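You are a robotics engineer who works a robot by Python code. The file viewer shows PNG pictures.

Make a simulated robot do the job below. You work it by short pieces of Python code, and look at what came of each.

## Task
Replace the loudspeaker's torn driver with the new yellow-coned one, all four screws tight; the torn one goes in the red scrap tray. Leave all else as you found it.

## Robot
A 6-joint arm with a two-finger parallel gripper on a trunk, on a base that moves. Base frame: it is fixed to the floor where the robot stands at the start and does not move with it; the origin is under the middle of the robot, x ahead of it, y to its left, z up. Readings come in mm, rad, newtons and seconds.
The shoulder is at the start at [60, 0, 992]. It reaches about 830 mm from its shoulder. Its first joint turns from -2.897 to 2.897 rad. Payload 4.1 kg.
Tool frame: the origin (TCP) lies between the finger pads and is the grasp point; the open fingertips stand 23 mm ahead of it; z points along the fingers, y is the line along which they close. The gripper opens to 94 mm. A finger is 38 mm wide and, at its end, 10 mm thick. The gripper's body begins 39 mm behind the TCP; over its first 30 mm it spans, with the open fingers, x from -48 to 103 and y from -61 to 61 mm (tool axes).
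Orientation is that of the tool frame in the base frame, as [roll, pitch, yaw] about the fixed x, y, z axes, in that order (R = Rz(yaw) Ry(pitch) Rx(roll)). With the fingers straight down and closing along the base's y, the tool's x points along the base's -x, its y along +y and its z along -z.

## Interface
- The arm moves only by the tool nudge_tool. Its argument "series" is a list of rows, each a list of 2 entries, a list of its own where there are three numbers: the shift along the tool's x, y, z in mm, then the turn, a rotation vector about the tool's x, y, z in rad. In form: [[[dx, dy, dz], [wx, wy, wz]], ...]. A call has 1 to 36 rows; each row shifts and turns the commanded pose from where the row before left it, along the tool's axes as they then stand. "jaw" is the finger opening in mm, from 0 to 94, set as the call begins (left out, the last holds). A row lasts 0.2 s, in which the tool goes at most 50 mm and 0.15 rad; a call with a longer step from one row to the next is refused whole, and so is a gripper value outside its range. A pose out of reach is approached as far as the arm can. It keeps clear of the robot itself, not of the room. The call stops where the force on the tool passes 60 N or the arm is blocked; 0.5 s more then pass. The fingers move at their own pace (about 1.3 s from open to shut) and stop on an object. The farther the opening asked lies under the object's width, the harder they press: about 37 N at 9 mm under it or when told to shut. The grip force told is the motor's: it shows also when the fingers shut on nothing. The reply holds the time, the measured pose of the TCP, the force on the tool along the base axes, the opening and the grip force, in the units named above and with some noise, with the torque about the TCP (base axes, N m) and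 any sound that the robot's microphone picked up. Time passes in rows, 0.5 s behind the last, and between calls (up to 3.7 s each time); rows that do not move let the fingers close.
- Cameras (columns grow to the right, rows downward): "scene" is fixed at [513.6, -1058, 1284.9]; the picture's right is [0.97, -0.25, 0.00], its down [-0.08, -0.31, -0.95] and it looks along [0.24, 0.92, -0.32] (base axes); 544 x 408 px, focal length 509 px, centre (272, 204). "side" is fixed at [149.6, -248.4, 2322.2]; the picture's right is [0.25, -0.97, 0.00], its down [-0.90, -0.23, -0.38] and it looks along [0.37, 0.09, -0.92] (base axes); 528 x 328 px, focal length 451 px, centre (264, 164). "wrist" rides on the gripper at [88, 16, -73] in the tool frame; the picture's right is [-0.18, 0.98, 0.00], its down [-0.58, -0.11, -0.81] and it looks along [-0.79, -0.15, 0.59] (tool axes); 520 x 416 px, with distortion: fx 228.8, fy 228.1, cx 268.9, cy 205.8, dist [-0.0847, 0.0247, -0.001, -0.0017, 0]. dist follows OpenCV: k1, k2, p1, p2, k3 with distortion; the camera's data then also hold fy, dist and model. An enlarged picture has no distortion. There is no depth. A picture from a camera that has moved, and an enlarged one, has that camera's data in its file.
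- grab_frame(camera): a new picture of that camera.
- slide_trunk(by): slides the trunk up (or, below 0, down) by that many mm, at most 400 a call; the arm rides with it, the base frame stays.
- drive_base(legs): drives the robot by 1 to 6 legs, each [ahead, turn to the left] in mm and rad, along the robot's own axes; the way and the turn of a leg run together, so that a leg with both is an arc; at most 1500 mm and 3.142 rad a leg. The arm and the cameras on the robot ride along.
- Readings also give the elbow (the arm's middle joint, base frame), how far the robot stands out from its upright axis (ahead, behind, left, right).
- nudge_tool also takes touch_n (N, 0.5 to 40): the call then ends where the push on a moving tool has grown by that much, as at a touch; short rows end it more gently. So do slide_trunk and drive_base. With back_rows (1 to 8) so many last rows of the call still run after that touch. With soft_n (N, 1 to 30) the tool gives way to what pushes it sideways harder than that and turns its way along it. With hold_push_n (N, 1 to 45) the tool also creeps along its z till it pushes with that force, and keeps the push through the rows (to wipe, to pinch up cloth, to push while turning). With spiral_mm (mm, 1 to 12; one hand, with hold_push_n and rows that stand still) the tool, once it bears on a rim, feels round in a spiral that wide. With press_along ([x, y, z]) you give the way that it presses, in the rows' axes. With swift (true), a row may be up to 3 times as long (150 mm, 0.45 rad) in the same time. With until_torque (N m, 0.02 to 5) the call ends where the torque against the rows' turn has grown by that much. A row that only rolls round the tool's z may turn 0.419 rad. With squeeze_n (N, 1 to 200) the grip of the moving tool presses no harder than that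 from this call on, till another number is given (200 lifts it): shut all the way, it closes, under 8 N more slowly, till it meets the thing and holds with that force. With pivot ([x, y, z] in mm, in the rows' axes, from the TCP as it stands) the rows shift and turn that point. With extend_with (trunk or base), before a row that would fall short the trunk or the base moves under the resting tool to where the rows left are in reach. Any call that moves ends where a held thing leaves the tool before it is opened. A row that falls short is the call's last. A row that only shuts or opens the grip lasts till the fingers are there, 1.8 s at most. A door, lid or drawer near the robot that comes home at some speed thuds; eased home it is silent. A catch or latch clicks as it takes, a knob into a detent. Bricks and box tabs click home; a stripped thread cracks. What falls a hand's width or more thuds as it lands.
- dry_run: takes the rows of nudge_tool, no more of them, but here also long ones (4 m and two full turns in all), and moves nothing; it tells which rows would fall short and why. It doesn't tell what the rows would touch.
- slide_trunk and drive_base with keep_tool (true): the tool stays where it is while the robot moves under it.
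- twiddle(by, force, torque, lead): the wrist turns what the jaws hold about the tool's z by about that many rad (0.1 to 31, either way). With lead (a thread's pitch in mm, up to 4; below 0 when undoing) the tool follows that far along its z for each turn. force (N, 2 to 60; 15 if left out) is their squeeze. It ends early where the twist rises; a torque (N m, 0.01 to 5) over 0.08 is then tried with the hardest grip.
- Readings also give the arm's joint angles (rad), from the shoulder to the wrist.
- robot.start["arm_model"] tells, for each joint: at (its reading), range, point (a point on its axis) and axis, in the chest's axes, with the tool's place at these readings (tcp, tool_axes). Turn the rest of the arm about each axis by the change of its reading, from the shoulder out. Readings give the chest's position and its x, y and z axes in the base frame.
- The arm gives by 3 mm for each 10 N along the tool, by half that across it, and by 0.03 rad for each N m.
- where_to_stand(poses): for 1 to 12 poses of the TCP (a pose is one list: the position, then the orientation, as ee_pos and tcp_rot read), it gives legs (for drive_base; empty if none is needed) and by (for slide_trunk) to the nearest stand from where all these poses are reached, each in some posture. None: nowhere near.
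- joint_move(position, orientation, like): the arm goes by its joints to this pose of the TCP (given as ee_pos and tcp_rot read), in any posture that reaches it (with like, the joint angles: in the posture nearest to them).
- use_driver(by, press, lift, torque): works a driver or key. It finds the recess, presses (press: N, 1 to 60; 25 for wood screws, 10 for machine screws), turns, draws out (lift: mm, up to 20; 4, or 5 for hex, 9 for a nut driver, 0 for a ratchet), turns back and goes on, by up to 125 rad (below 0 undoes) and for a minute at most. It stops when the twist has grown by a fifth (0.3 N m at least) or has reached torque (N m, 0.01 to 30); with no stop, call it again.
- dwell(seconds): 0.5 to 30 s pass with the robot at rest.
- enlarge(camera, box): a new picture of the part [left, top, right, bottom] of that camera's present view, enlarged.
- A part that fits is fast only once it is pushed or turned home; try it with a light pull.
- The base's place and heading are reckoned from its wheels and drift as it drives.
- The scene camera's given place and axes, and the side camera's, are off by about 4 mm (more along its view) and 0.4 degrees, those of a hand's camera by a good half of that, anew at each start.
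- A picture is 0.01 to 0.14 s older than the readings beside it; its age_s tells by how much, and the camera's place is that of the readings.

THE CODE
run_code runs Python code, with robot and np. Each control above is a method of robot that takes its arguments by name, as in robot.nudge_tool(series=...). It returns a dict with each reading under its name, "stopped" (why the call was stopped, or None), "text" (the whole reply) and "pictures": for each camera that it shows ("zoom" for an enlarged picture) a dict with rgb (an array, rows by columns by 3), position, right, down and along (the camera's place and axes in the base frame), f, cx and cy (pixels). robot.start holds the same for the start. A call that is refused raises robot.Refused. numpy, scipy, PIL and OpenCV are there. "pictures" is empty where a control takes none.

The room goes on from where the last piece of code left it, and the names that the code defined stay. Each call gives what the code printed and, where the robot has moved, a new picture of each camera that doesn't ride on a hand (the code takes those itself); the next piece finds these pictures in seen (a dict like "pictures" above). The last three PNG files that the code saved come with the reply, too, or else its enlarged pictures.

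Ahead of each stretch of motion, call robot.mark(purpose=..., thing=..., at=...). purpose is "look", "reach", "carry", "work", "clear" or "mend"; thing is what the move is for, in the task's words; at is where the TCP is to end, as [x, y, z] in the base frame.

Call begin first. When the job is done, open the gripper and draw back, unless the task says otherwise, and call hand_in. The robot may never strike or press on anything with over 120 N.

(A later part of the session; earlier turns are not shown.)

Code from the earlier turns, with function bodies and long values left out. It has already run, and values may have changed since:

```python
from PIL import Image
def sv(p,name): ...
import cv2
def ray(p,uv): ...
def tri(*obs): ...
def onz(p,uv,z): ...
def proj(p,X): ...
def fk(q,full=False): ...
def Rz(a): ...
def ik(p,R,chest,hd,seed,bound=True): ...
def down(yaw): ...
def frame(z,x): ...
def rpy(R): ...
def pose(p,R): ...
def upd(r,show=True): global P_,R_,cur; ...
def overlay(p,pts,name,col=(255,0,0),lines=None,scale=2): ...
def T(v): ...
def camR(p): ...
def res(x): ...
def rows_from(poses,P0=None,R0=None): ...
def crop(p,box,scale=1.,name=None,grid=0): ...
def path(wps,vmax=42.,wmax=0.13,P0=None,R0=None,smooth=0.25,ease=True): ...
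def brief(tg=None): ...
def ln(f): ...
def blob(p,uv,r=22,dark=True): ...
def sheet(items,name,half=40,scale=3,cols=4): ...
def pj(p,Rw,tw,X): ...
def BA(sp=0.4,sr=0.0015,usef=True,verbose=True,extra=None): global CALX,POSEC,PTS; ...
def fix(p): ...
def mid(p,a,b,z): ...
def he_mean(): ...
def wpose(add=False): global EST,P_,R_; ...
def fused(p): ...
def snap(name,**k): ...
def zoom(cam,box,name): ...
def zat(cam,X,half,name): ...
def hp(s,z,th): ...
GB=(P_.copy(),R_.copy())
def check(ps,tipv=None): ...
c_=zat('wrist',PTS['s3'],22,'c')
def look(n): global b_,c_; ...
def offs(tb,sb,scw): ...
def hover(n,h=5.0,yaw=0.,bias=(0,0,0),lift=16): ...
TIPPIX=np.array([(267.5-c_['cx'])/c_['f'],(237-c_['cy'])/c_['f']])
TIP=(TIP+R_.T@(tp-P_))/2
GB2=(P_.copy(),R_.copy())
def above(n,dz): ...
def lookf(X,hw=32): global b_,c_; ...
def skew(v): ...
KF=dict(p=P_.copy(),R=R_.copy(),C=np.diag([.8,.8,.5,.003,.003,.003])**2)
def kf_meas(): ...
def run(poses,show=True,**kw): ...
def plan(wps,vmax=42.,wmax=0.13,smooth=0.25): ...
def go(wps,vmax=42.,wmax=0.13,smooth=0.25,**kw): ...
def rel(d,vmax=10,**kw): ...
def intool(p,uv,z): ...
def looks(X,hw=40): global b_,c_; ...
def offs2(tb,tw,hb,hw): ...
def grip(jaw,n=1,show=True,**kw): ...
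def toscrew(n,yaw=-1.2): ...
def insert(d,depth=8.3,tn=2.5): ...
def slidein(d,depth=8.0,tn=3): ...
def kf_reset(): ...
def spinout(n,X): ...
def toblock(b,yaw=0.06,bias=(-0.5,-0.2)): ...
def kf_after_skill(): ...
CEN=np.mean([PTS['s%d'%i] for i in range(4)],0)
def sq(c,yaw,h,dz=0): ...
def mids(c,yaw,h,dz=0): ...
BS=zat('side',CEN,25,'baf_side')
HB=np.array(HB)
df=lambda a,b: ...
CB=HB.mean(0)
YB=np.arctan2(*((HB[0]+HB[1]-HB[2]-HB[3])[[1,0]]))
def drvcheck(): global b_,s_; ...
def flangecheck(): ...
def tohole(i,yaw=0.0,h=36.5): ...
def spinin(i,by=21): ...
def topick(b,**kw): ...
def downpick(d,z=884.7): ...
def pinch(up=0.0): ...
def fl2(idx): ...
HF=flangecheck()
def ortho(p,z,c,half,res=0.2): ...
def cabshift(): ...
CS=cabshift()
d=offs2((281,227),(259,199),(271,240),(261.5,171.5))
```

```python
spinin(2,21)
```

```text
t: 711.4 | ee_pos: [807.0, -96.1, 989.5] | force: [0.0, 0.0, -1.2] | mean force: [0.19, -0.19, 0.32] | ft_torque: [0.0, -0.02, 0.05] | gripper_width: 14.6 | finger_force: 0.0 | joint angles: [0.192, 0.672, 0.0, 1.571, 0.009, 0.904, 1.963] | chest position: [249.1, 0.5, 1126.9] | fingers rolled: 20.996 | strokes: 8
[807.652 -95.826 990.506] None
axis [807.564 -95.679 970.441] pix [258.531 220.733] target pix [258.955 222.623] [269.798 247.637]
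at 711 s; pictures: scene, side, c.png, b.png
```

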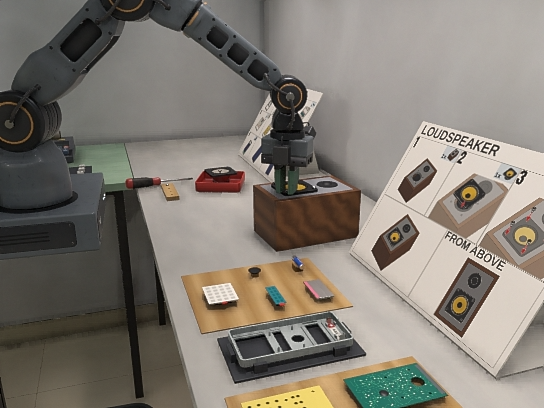

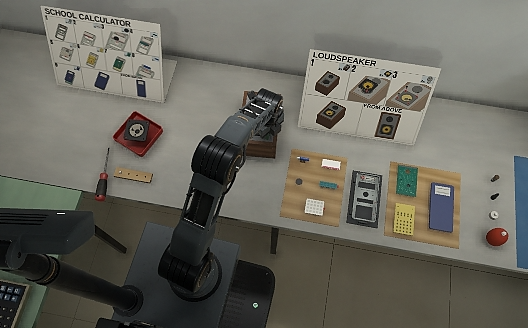

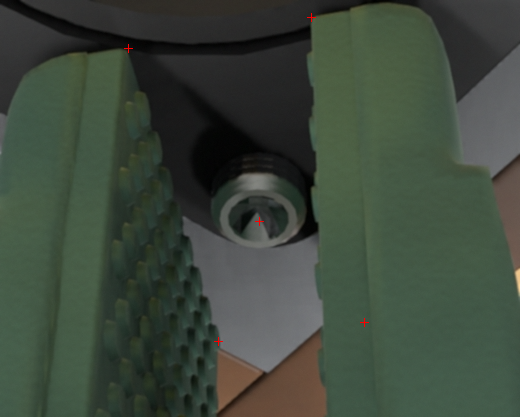

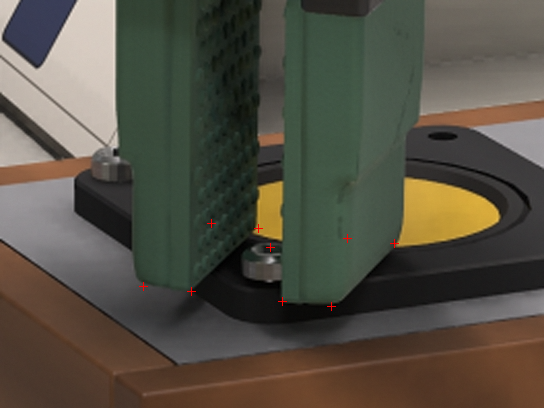

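```python
robot.mark(purpose='clear',thing='screw',at=list(P_+[0,0,35]))
topick('b0',jaw=20)
HF=flangecheck();CS=cabshift()
Image.open('d.png').save('b.png')
for n in 'ac': Image.open(n+'.png').save(n+'.png')
```

```text
t: 716.1 | ee_pos: [588.2, 373.9, 895.9] | force: [0.5, -0.4, -0.6] | ft_torque: [0.02, 0.02, -0.03] | gripper_width: 20.7 | finger_force: 0.1 | joint angles: [-0.93, 0.77, 0.0, 1.756, -0.002, 0.616, 0.867] | joints allow a turn about the tool's z of: [2.094, -3.84] | chest position: [249.0, 0.7, 1126.9]
  P [588.84  374.2   894.786] err [-0.39  -0.596 -1.038] rot err [-0.001 -0.001  0.002] stopped None
  cmd-meas [-0.033  0.12   0.019] [ 0.     0.    -0.001]
axis [588.863 374.158 865.823] pix [258.715 188.498] target pix [265.569 190.825] [279.272 236.379]
[861.578 -23.64  965.572] [ 0.476 -0.925  0.022] [0.021 0.021]
[869.583 -86.248 964.076] [-0.91  -0.226 -1.474] [0.91 0.91]
[807.326 -96.164 964.307] [ 0.14  -0.752 -1.243] [0.434 0.434]
[797.397 -33.428 964.672] [-0.399 -1.323 -0.878] [1.453 1.453]
cabinet shift at holes [[0.21, -0.33], [0.03, -0.36], [0.01, -0.18], [0.18, -0.15]] 0.999
at 716 s; pictures: scene, side, b.png, a.png, c.png
```

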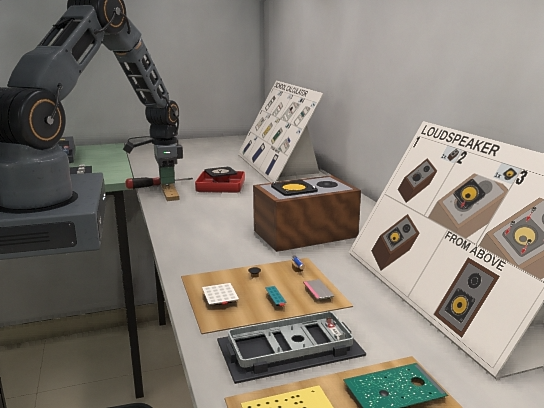

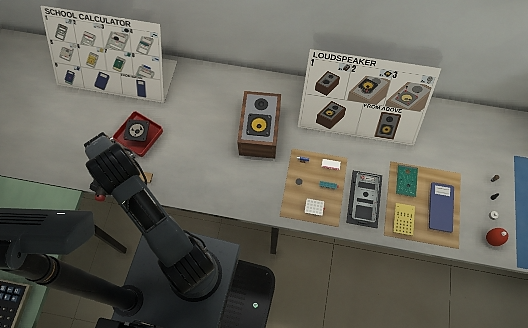

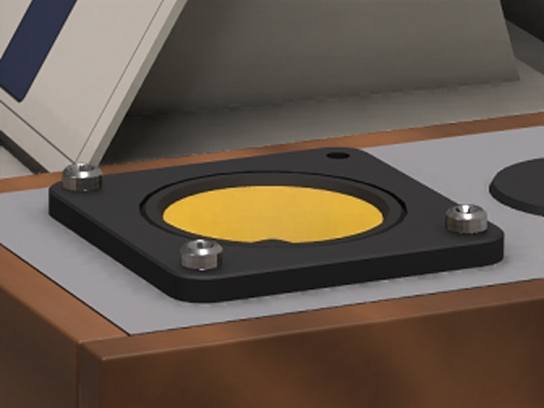

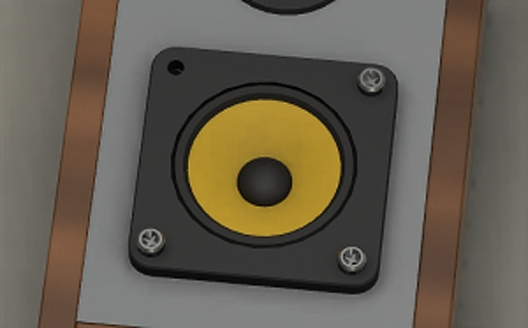

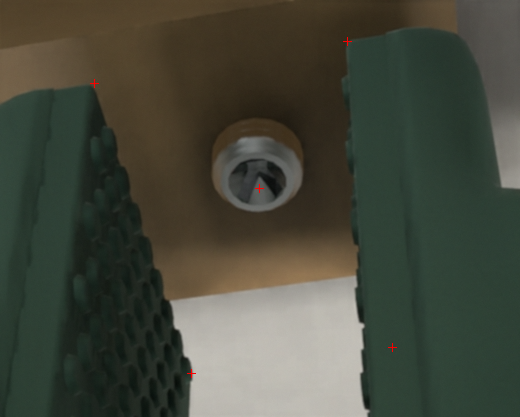

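```python
X,d=intool(c_,(257.5,182),865.7);print(EST)
downpick(np.array([-0.3,-0.15,0]),884.4)
```

```text
seen [588.156 374.126 865.7  ] off axis (base) [-0.707 -0.033] tool [ 0.708  0.011 29.085]
[[589.47  373.626 893.785]
 [588.2   373.9   895.9  ]
 [588.85  375.075 894.671]]
t: 717.3 | ee_pos: [587.8, 374.7, 886.2] | force: [-0.2, -0.8, 1.1] | ft_torque: [-0.03, 0.02, -0.01] | gripper_width: 20.7 | finger_force: 0.0 | joint angles: [-0.93, 0.792, 0.0, 1.751, 0.0, 0.599, 0.869] | joints allow a turn about the tool's z of: [2.094, -3.84] | chest position: [249.0, 0.7, 1126.9]
  P [588.275 375.042 885.888] err [-0.232  0.871  1.469] rot err [ 0. -0.  0.] stopped None
  cmd-meas [ 0.123 -0.477 -0.708] [-0.  0. -0.]
axis [588.288 375.029 865.7  ] pix [264.433 219.849] target pix [254.764 219.676] [274.832 238.019]
at 717 s; pictures: scene, side, c.png, b.png
```

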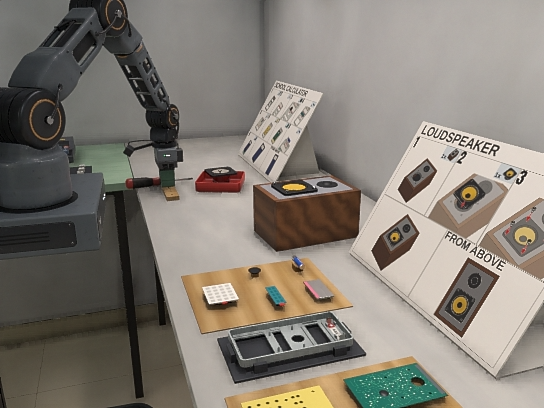

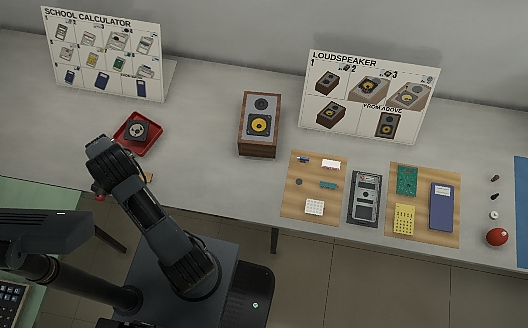

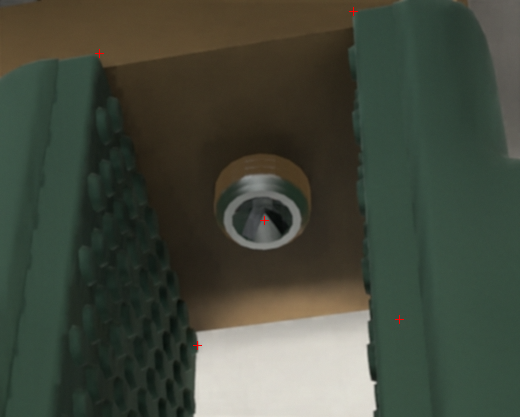

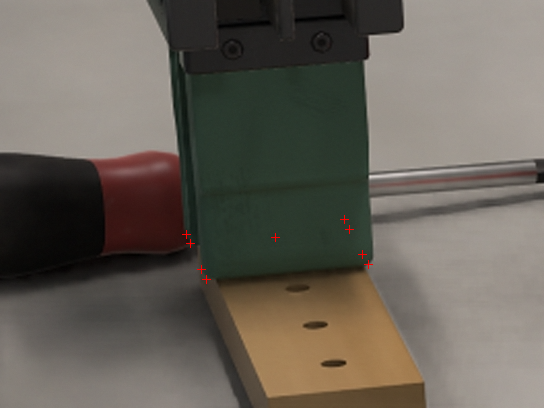

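```python
p,Rk=KF['p'],KF['R']
run([(p+[0,0,-0.6],Rk)],show=False)
pinch()
HF[0,:2]=(HF[0,:2]+HB[0,:2]+CS[0])/2
tohole(0)
```

```text
t: 718.8 | ee_pos: [587.5, 374.2, 885.7] | force: [-0.4, 0.2, 1.3] | mean force: [-0.21, -0.09, 0.41] | ft_torque: [0.02, 0.03, 0.0] | gripper_width: 8.0 | finger_force: 27.3 | joint angles: [-0.93, 0.792, 0.0, 1.752, 0.0, 0.595, 0.867] | joints allow a turn about the tool's z of: [2.094, -3.84] | chest position: [249.0, 0.7, 1126.9]
  P [588.142 374.818 885.492]
axis [588.164 374.823 865.7  ] pix [264.425 222.711] target pix [257.077 223.333] [274.832 238.019]
t: 724.1 | ee_pos: [861.8, -23.6, 1001.7] | force: [0.0, 0.6, 0.1] | ft_torque: [0.01, -0.02, 0.0] | gripper_width: 7.9 | finger_force: 27.0 | joint angles: [0.044, 0.784, 0.0, 1.33, -0.002, 1.03, -0.044] | joints allow a turn about the tool's z of: [2.967, -2.967] | chest position: [249.1, 0.5, 1126.9]
  P [ 861.153  -23.973 1002.106] err [-0.284 -0.62   0.035] rot err [-0.002  0.002  0.001] stopped None
  cmd-meas [ 0.244  0.503 -0.025] [ 0.002 -0.002 -0.001]
axis [861.067 -24.044 965.572] pix [252.292 163.652] target pix [260.482 165.839] [267.511 252.04 ] head pix [251.897 295.593] tip pix [252.217 188.571] [266.978 229.201]
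at 724 s; pictures: scene, side, a.png, b.png, c.png
```

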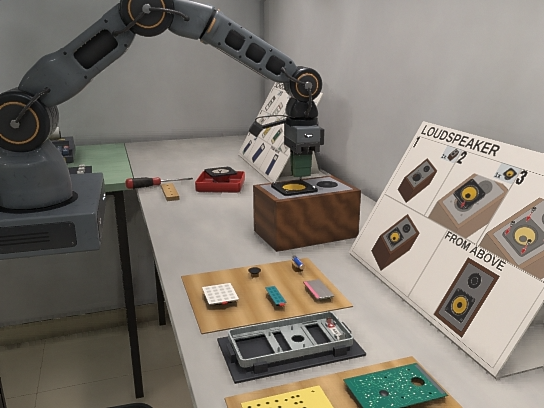

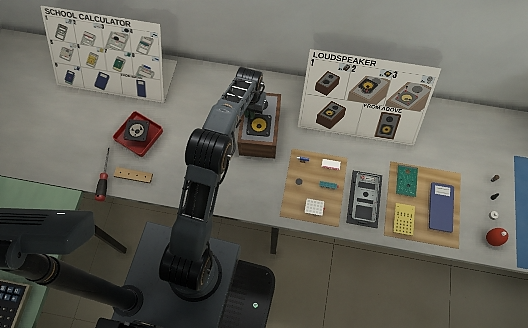

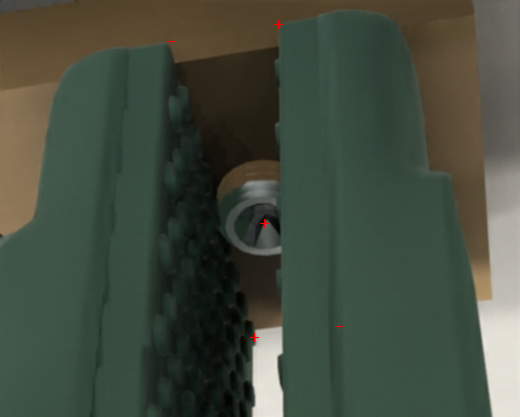

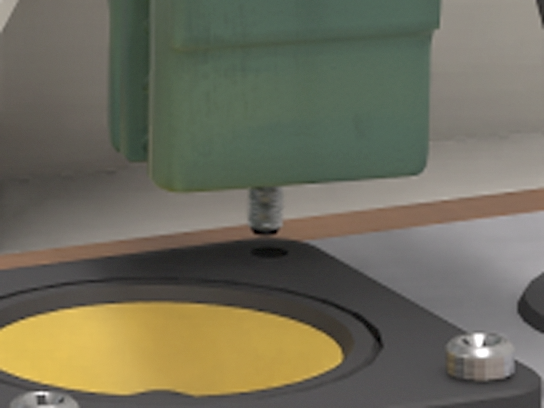

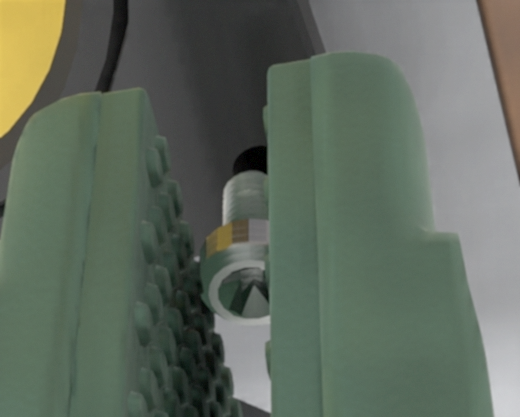

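```python
d=offs2((265,230.5),(249.5,190),(269,252.3),(261,169))
insert(d*[0.85,0.85,1]+[-0.1,0.15,0],7.5,tn=2.5);looks(HF[0]);print('end z',P_[2]-33.1,'screw',T([0,-0.25,33.1]),HB[0][:2]+CS[0])
```

```text
tip [860.889 -24.265 969.137] [ 0.187 -0.228 32.97 ] hole [861.711 -23.36  965.559] [0.217 0.217] [0.069 0.069] d [ 0.822  0.905 -3.578]
t: 726.3 | ee_pos: [862.1, -22.6, 992.9] | force: [0.3, 0.7, 0.9] | ft_torque: [0.02, 0.01, 0.04] | gripper_width: 7.9 | finger_force: 27.4 | joint angles: [0.04, 0.803, 0.0, 1.33, -0.002, 1.012, -0.042] | joints allow a turn about the tool's z of: [2.967, -2.967] | chest position: [249.0, 0.5, 1126.9] | stopped in row 8: the force on the tool changed by as much as was asked; the commanded pose now lies on the row's line, as far along as the tool got
  P [862.038 -22.611 991.892] err [ 0.042 -0.06   0.889] rot err [-0.002  0.003  0.001] stopped stopped in row 8: the force on the tool changed by as much as was asked; the commanded pose now lies on the row's line, as far along as the tool got
  cmd-meas [ 0.053  0.072 -0.018] [ 0.002 -0.002 -0.001]
axis [861.95  -22.669 965.572] pix [265.07 198.39] target pix [256.199 194.898] [267.511 252.04 ] head pix [264.896 256.253] tip pix [265.218 148.936] [268.571 296.302]
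end z 958.7924329593279 screw [861.927 -22.934 958.793] [861.296 -23.067]
at 726 s; pictures: scene, side, b.png, c.png
```

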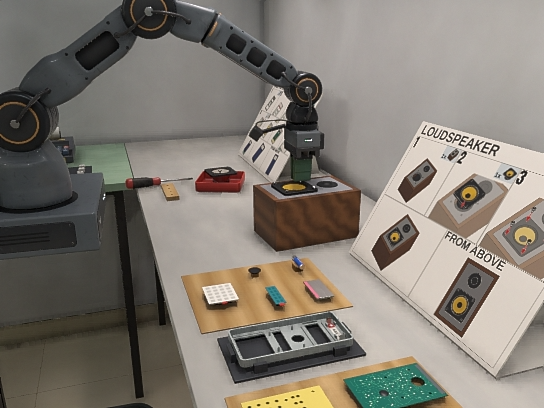

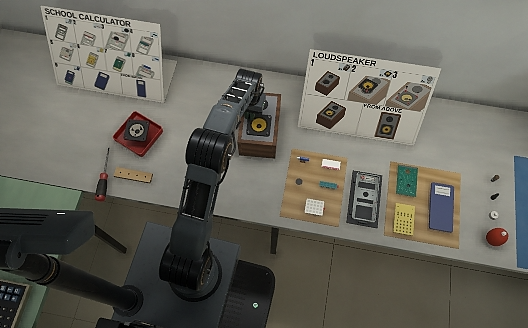

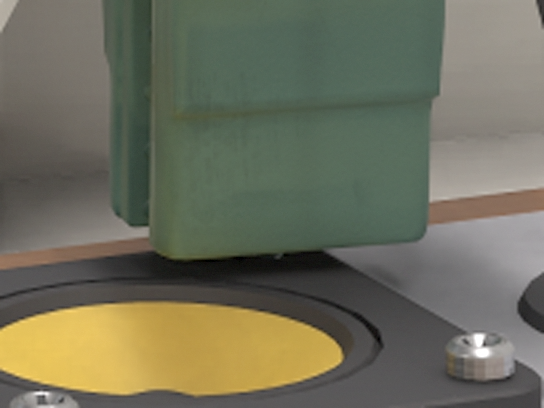

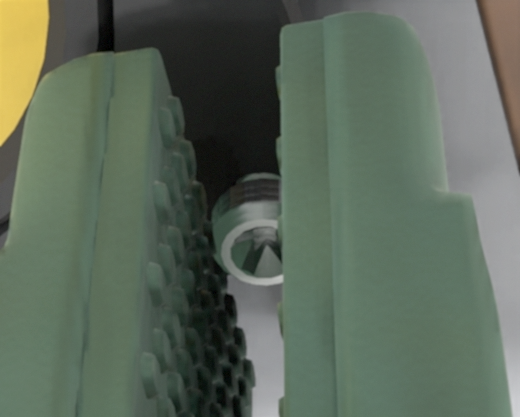

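```python
spinin(0,21)
```

```text
t: 769.2 | ee_pos: [860.6, -24.0, 988.6] | force: [0.3, -0.1, -0.1] | mean force: [-0.29, 0.42, 0.04] | ft_torque: [-0.02, 0.02, 0.0] | gripper_width: 14.9 | finger_force: 0.1 | joint angles: [0.038, 0.812, 0.0, 1.323, -0.007, 1.019, 2.142] | chest position: [249.1, 0.6, 1126.9] | fingers rolled: 20.996 | strokes: 8
[861.691 -23.061 988.923] None
axis [861.457 -23.169 970.573] pix [258.794 227.34 ] target pix [260.044 228.479] [269.033 245.467]
at 769 s; pictures: scene, side, c.png, b.png
```

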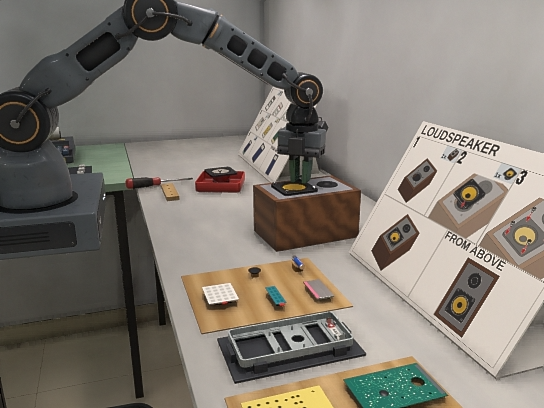

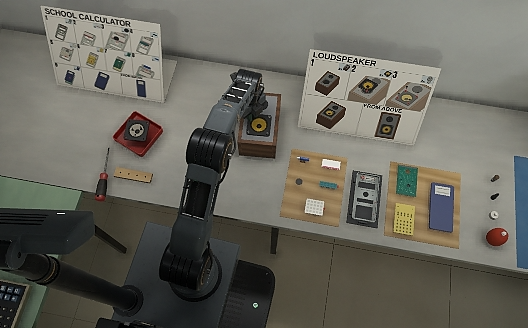

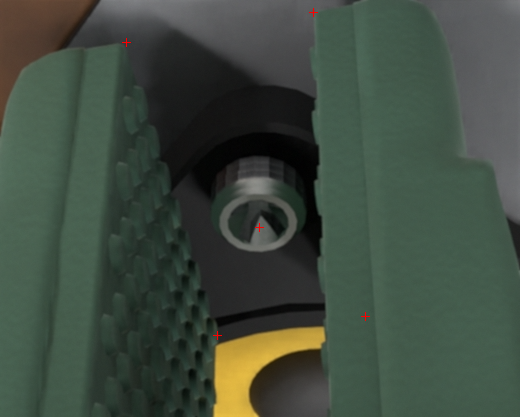

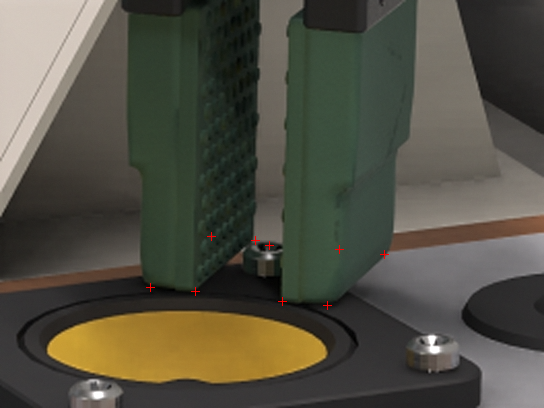

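```python
tE=GB2[0]+GB2[1]@TIP;nE=GB2[0]+GB2[1]@np.array([-2.5,0,77.])
b_=zat('scene',(tE+nE)/2-[15,0,0],35,'b');c_=zat('side',nE,52,'c')
print(tE,nE,proj(b_,tE),proj(b_,nE),proj(c_,tE),proj(c_,nE))
overlay(b_,[tE,nE],'b.png');overlay(c_,[tE,nE],'c.png')
```

```text
[670.667 453.194 856.521] [573.763 428.45  862.532] [433.1  192.78] [188.175 212.678] [286.94   34.374] [265.484 163.822]
at 769 s; pictures: b.png, c.png
```

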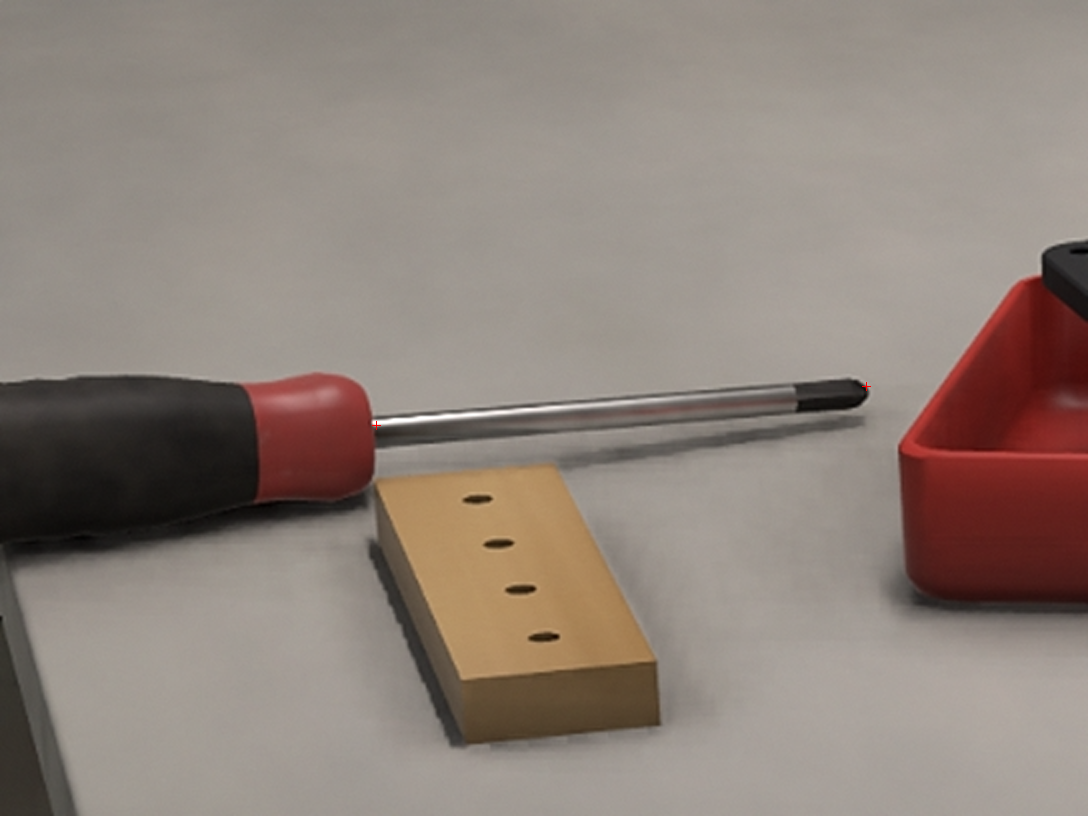

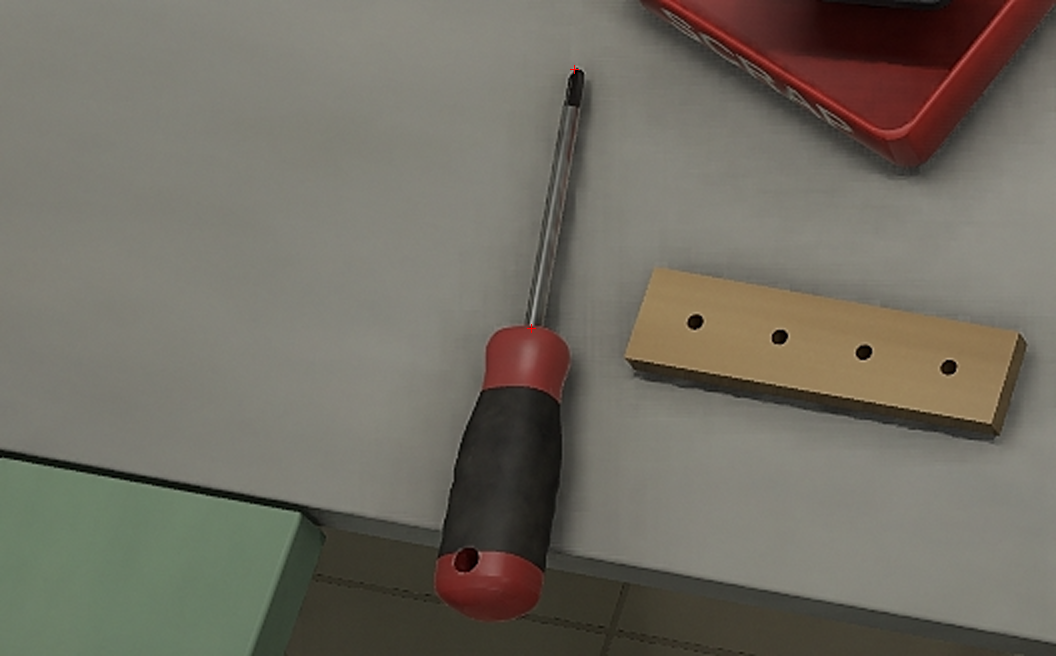

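```python
t1,e=tri((b_,(434.5,196)),(c_,(288.7,34.5)));n1,e2=tri((b_,(186,216)),(c_,(266,166)));print(t1,n1,e,e2)
ya=np.arctan2(*((t1-n1)[[1,0]]));dh=np.array([np.cos(ya),np.sin(ya),0]);print(ya)
th=0.096;zz=dh*np.cos(th)+[0,0,-np.sin(th)];Rg=frame(zz,[0,0,1]);Pg=t1-177.3*zz;print(Pg,GB[0]);Pg[2]=872.3
p,Rk=KF['p'],KF['R']
ps1=[(p+[0,0,7],Rk)]+path([(np.r_[p[:2],1025],Rk),([770,110,1035],down(-0.2)),([690,215,1030],down(1.3))],32,0.148,p+[0,0,7],Rk,0.4,ease=False)
ps2=path([([610,300,1025],down(2.45)),(Pg-12*dh+[0,0,60],Rg),(Pg-10*dh+[0,0,8],Rg)],24,0.148,ps1[-1][0],ps1[-1][1],0.35)
print(len(ps1),len(ps2));check((ps1+ps2)[::2]+ps2[-1:],np.array([0,0,23.]))
```

```text
[671.175 452.49  855.381] [572.766 428.073 861.35 ] [0.098 0.098] [0.071 0.071]
0.24320497952897593
[499.885 409.99  872.376] [499.982 411.741 872.084]
26 23
[[   0.04    0.8     1.32   -0.01    1.03    2.14    0.    861.4   -23.2   972.93]
 [   0.02    0.73    1.35   -0.01    1.07    2.      0.    854.26  -12.82 1002.78]
 [  -0.01    0.69    1.42   -0.01    1.04    1.75    0.    840.92    6.61 1004.24]
 [  -0.05    0.64    1.49   -0.01    1.01    1.5     0.    827.57   26.06 1005.7 ]
 [  -0.09    0.6     1.55   -0.01    0.99    1.25    0.    814.15   45.55 1007.08]
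 [  -0.13    0.57    1.61   -0.01    0.97    1.      0.    800.49   65.14 1008.16]
 [  -0.18    0.54    1.66   -0.      0.95    0.76    0.    786.56   84.83 1008.95]
 [  -0.22    0.51    1.7    -0.      0.93    0.51    0.    772.37  104.61 1009.44]
 [  -0.27    0.48    1.75   -0.      0.91    0.27    0.    757.93  124.49 1009.63]
 [  -0.32    0.46    1.78   -0.      0.9     0.03    0.    743.24  144.46 1009.53]
 [  -0.37    0.44    1.81   -0.      0.89   -0.2     0.    728.29  164.52 1009.12]
 [  -0.43    0.43    1.84    0.      0.88   -0.44    0.    713.1   184.67 1008.42]
 [  -0.48    0.41    1.86    0.      0.87   -0.67    0.    697.71  204.89 1007.48]
 [  -0.53    0.41    1.88    0.      0.86   -0.84    0.    684.99  220.32 1006.69]
 [  -0.6     0.39    1.9     0.      0.85   -1.06    0.    664.95  241.61 1005.43]
 [  -0.67    0.38    1.92   -0.03    0.82   -1.24    0.    645.34  262.37 1002.88]
 [  -0.77    0.38    1.96   -0.12    0.77   -1.32    0.    626.69  282.29  997.77]
 [  -0.88    0.37    2.01   -0.3     0.69   -1.29    0.    609.03  301.71  990.33]
 [  -1.01    0.38    2.07   -0.61    0.63   -1.09    0.    592.25  320.89  980.93]
 [  -1.15    0.43    2.12   -1.03    0.65   -0.73    0.    576.03  339.98  970.02]
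 [  -1.29    0.53    2.14   -1.4     0.81   -0.39    0.    559.73  359.16  958.31]
 [  -1.42    0.68    2.13   -1.62    1.04   -0.22    0.    542.29  378.97  947.26]
 [  -1.51    0.85    2.08   -1.75    1.28   -0.15    0.    523.47  399.29  936.53]
 [  -1.54    1.01    2.     -1.82    1.43   -0.12    0.    512.27  411.7   911.21]
 [  -1.54    1.12    1.92   -1.83    1.45   -0.09    0.    512.4   413.1   878.1 ]
 [  -1.54    1.12    1.92   -1.83    1.45   -0.09    0.    512.4   413.1   878.1 ]]
every row is in reach
at 769 s; pictures: scene, side
```

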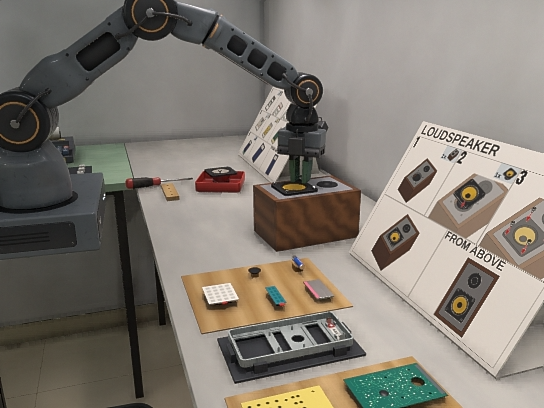

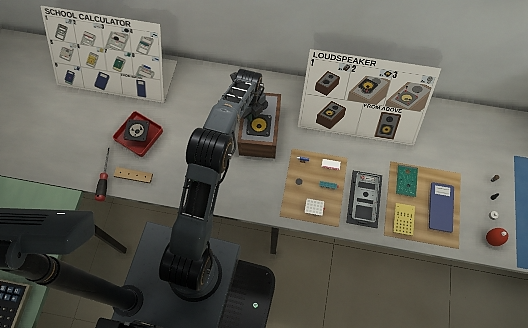

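```python
robot.mark(purpose='reach',thing='screwdriver',at=list(Pg))
run(ps1,jaw=54,show=False)
go([([610,300,1025],down(2.45)),(Pg-11*dh+[0,0,55],Rg),(Pg-10*dh+[0,0,40],Rg)],24,0.148,0.35)
p=fix(zoom('wrist',[150,0,400,220],'a'));overlay(p,[t1,n1,t1+(n1-t1)*2.02],'a.png')
s_=zat('side',CEN,25,'b');bb=zat('scene',CEN,28,'c')
overlay(s_,[PTS['s%d'%i]+np.r_[CS[i],0] for i in range(4)],'b.png');overlay(bb,[PTS['s%d'%i]+np.r_[CS[i],0] for i in range(4)],'c.png')
```

```text
t: 779.5 | ee_pos: [489.8, 408.0, 913.3] | force: [0.4, 0.9, -0.5] | ft_torque: [0.03, -0.01, 0.0] | gripper_width: 53.7 | finger_force: 0.0 | joint angles: [-1.543, 1.023, 0.0, 1.99, -1.834, 1.443, -0.122] | joints allow a turn about the tool's z of: [3.142, -2.793] | chest position: [249.0, 0.7, 1126.9]
  P [490.083 408.18  912.583] err [-0.096  0.598  0.283] rot err [ 0.004 -0.002  0.003] stopped None
  cmd-meas [ 0.112 -0.482 -0.255] [-0.003  0.001 -0.003]
at 779 s; pictures: scene, side, a.png, b.png, c.png
```

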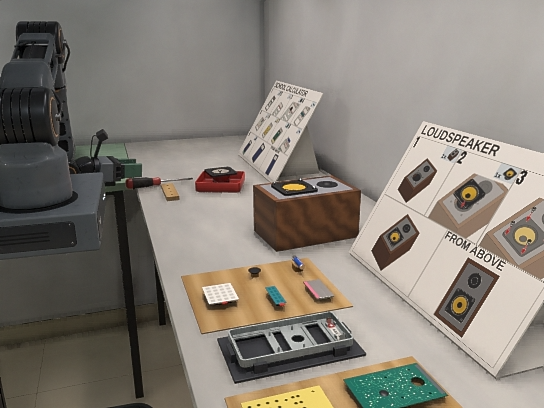

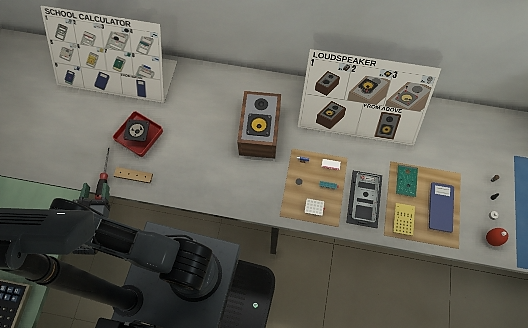

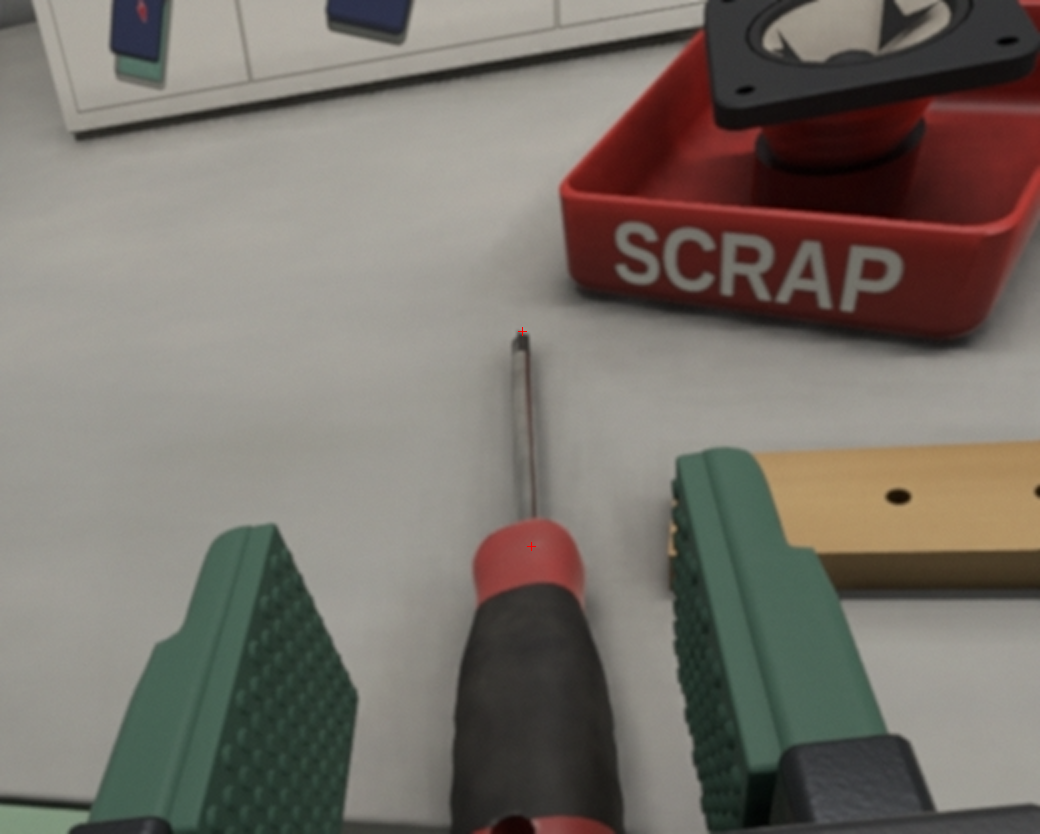

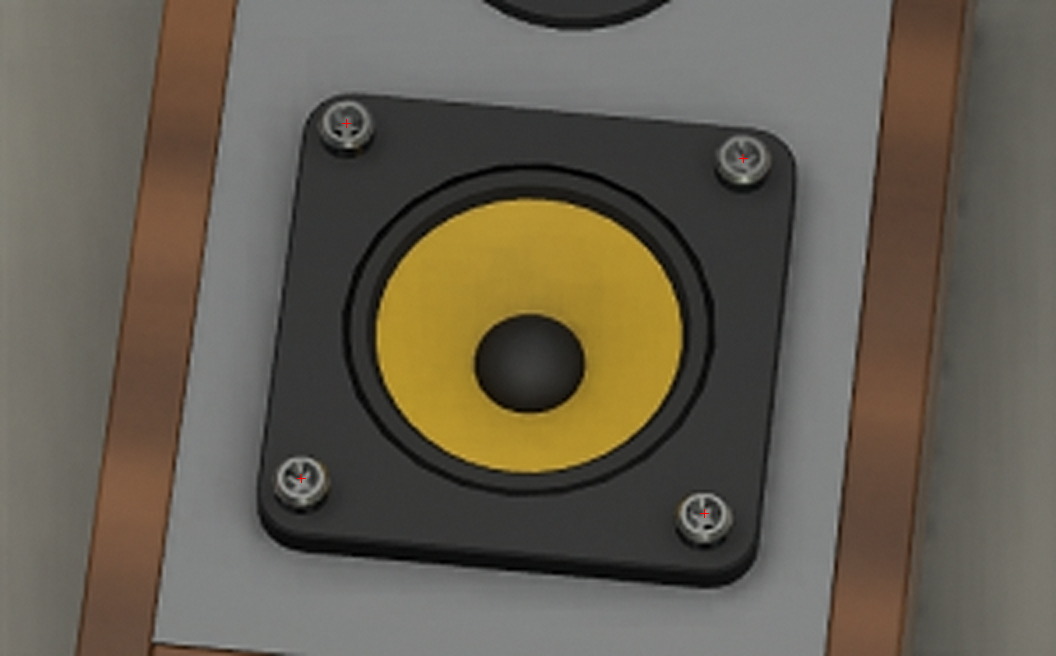

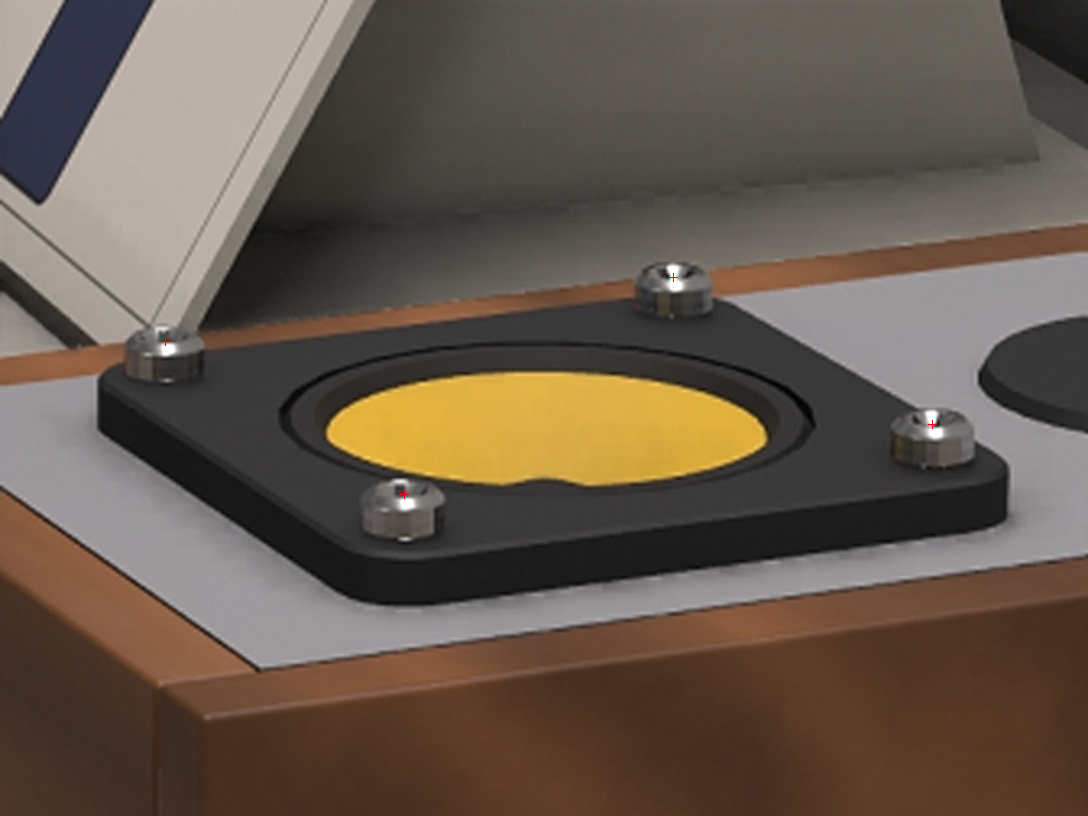

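```python
go([(Pg-5*dh+[0,0,8],Rg),(Pg,Rg)],vmax=6,touch_n=3)
p=fix(zoom('wrist',[150,0,400,220],'a'));overlay(p,[T([0,0,177.3]),T([-2.5,0,77])],'a.png');print(R_.T@(t1-P_),R_.T@(n1-P_))
```

```text
t: 781.6 | ee_pos: [499.4, 409.4, 872.9] | force: [-0.3, 0.2, 0.0] | ft_torque: [0.0, 0.02, 0.01] | gripper_width: 53.7 | finger_force: 0.0 | joint angles: [-1.515, 1.148, 0.0, 1.901, -1.866, 1.45, -0.087] | joints allow a turn about the tool's z of: [2.967, -2.793] | chest position: [249.0, 0.7, 1126.9]
  P [499.928 409.011 872.942] err [ 0.043 -0.98   0.642] rot err [ 0.003 -0.001  0.004] stopped None
  cmd-meas [-0.112  0.473 -0.491] [-0.003  0.001 -0.003]
[ -0.936  -0.141 177.548] [-4.491 -0.6   76.044]
at 782 s; pictures: scene, side, a.png
```

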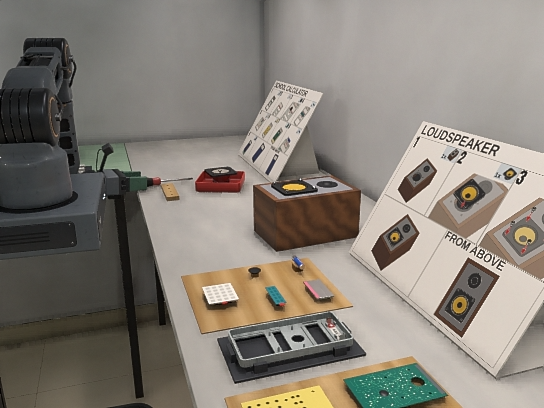

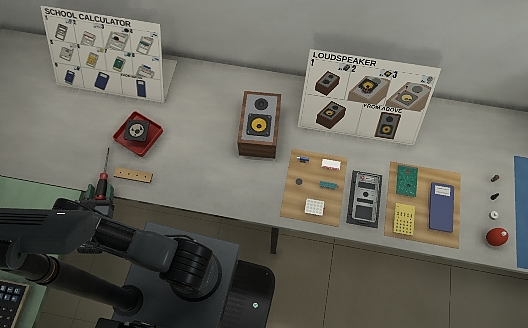

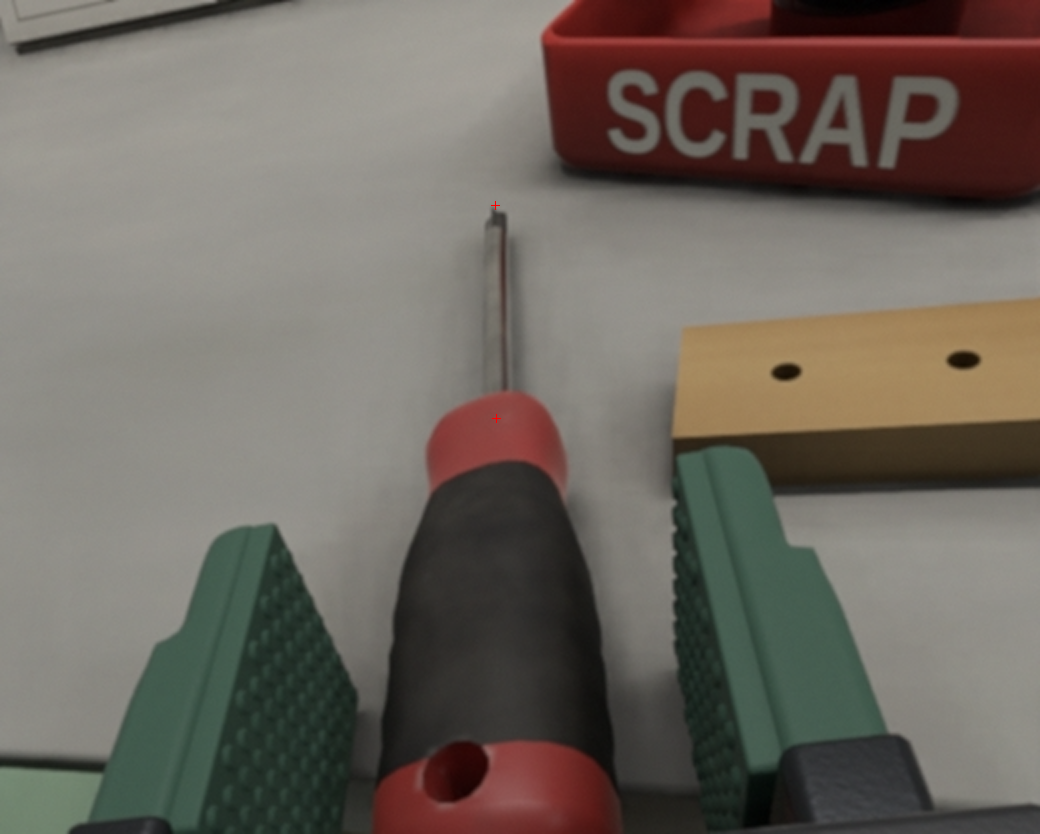

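```python
grip(0,squeeze_n=200);GB=(P_.copy(),R_.copy());GBK=(KF['p'].copy(),KF['R'].copy())
assert 30<cur['gripper_width']<35
TIP=np.array([-1.2,-0.7,177.6])
ST={'s%d'%i:PTS['s%d'%i]+np.r_[CS[i],0.8]+[0.1,0.2,0] for i in range(4)}
R1=down(2.2);tg=ST['s3']+[0,0,9]-R1@TIP
robot.mark(purpose='carry',thing='screwdriver',at=list(tg))
ps=plan([(KF['p']+[0,0,80],KF['R']),([620,320,1140],down(2.75)),(tg+[0,0,28],R1),(tg,R1)],36,0.135,0.4)
tips=np.array([p+R@TIP for p,R in ps]);print(tips.round(0).tolist())
assert all(t[2]>985 for t in tips[:-1] if t[1]<60) and all(t[2]>912 for t in tips if 290<t[1]<430)
run(ps)
def look(n):
    global b_,c_
    b_=zat('scene',ST[n]+[0,0,3],22,'b');c_=zat('wrist',ST[n],22,'c')
    print('tip',T(TIP),proj(b_,T(TIP)),proj(c_,T(TIP)),TIPPIX*c_['f']+[c_['cx'],c_['cy']],'screw',ST[n],proj(b_,ST[n]),proj(c_,ST[n]))
look('s3')
```

```text
t: 782.5 | ee_pos: [499.4, 409.7, 872.7] | force: [1.3, 0.1, 0.8] | mean force: [-0.09, -0.16, 0.02] | ft_torque: [0.04, -0.04, -0.04] | gripper_width: 32.7 | finger_force: 37.1 | joint angles: [-1.515, 1.15, 0.0, 1.897, -1.864, 1.45, -0.089] | joints allow a turn about the tool's z of: [2.967, -2.793] | chest position: [249.0, 0.7, 1126.9]
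  P [499.942 409.371 872.672]
[[671.0, 453.0, 872.0], [672.0, 451.0, 902.0], [676.0, 444.0, 920.0], [681.0, 434.0, 926.0], [686.0, 420.0, 923.0], [687.0, 406.0, 919.0], [687.0, 392.0, 916.0], [686.0, 378.0, 916.0], [684.0, 362.0, 916.0], [682.0, 346.0, 919.0], [680.0, 330.0, 922.0], [679.0, 312.0, 927.0], [679.0, 294.0, 933.0], [679.0, 275.0, 939.0], [682.0, 256.0, 946.0], [685.0, 235.0, 953.0], [690.0, 213.0, 960.0], [697.0, 190.0, 968.0], [705.0, 166.0, 974.0], [715.0, 140.0, 981.0], [727.0, 113.0, 986.0], [740.0, 84.0, 992.0], [755.0, 54.0, 996.0], [771.0, 22.0, 1000.0], [787.0, -9.0, 1004.0], [798.0, -31.0, 995.0], [798.0, -32.0, 979.0]]
t: 788.4 | ee_pos: [800.1, -33.3, 1157.0] | force: [0.5, -0.6, -0.3] | ft_torque: [-0.02, 0.01, 0.01] | gripper_width: 32.7 | finger_force: 37.3 | joint angles: [0.066, 0.417, 0.0, 1.45, -0.002, 1.278, -2.267] | joints allow a turn about the tool's z of: [5.236, -0.698] | chest position: [249.0, 0.5, 1126.9]
  P [ 799.542  -33.074 1156.738] err [1.095 0.295 0.006] rot err [-0.001  0.004 -0.   ] stopped None
  cmd-meas [-0.387  0.079 -0.115] [ 0.001 -0.003  0.001]
tip [798.691 -31.924 979.139] [267.973 175.411] [253.828 251.672] [256. 237.] screw [798.307 -31.986 970.133] [265.973 224.66 ] [257.778 213.985]
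at 788 s; pictures: scene, side, b.png, c.png
```

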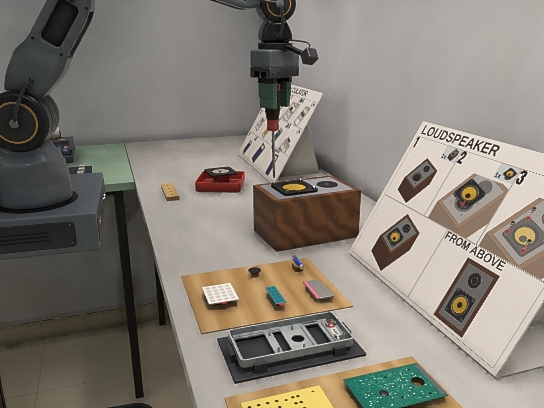

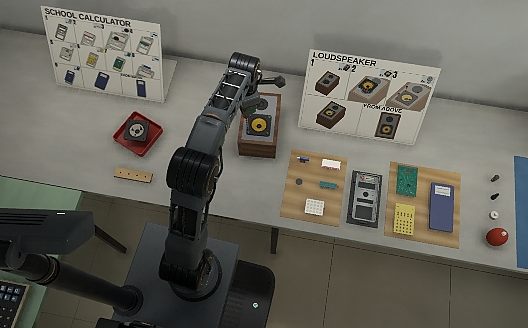

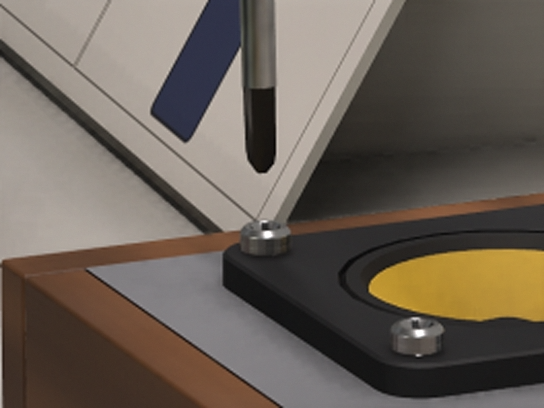

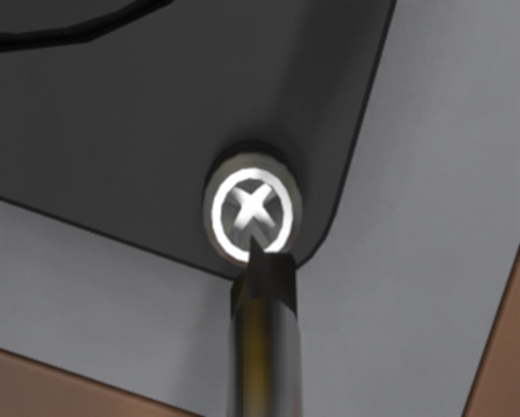

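```python
TIPPIX=np.array([(263-c_['cx'])/c_['f'],(259-c_['cy'])/c_['f']])
d=offs((262,172.5),(266,224.3),(252,215))
rel([d[0]*0.8,d[1]*0.8,d[2]+5],vmax=3)
def tighten(n,**kw):
    robot.mark(purpose='work',thing='screw',at=list(ST[n]+[0,0,TIP[2]-3]))
    a=dict(by=15,press=10,lift=4);a.update(kw)
    upd(robot.use_driver(**a),False);wpose();kf_after_skill();print(cur['text']);look(n)
tighten('s3')
```

```text
tip [797.706 -31.903 979.714] screw [798.58  -31.599 970.03 ] [0.102 0.102] [0.16 0.16] d [ 0.873  0.304 -9.684]
t: 789.1 | ee_pos: [799.5, -32.9, 1153.0] | force: [0.6, 0.5, -1.1] | ft_torque: [0.01, -0.01, 0.0] | gripper_width: 32.7 | finger_force: 37.0 | joint angles: [0.066, 0.422, 0.0, 1.457, -0.002, 1.267, -2.267] | joints allow a turn about the tool's z of: [5.236, -0.698] | chest position: [249.1, 0.5, 1126.9]
  P [ 799.549  -32.914 1152.804] err [-0.305 -0.162  0.865] rot err [-0.     0.004 -0.   ] stopped None
  cmd-meas [ 0.327  0.138 -0.541] [ 0.    -0.003  0.   ]
t: 822.7
ee_pos: [797.7, -31.8, 1142.6]
tcp_rot: [-3.14, -0.011, 3.012]
force: [-0.2, -0.1, 0.4]
ft_torque: [0.0, -0.04, 0.03]
gripper_width: 32.7
finger_force: 36.9
joint angles: [0.065, 0.429, 0.0, 1.475, -0.002, 1.248, 0.065]
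elbow: [470.6, -9.9, 1395.0]
trunk travel left (down, up): [-557.0, 33.0]
robot x, y, heading: [247.4, 1.5, 0.004]
stands out: [600.0, 255.0, 292.0, 268.0]
chest position: [248.8, 0.6, 1126.7]
chest axes: [[1.0, -0.0007, 0.0003], [0.0007, 1.0, -0.0001], [-0.0003, 0.0001, 1.0]]
turned: 3.665
stopped: the twist has grown
tip [797.997 -32.887 965.378] [265.617 251.952] [242.615 192.546] [251.851 199.925] screw [798.307 -31.986 970.133] [265.973 224.66 ] [253.286 213.738]
at 823 s; pictures: scene, side, b.png, c.png
```

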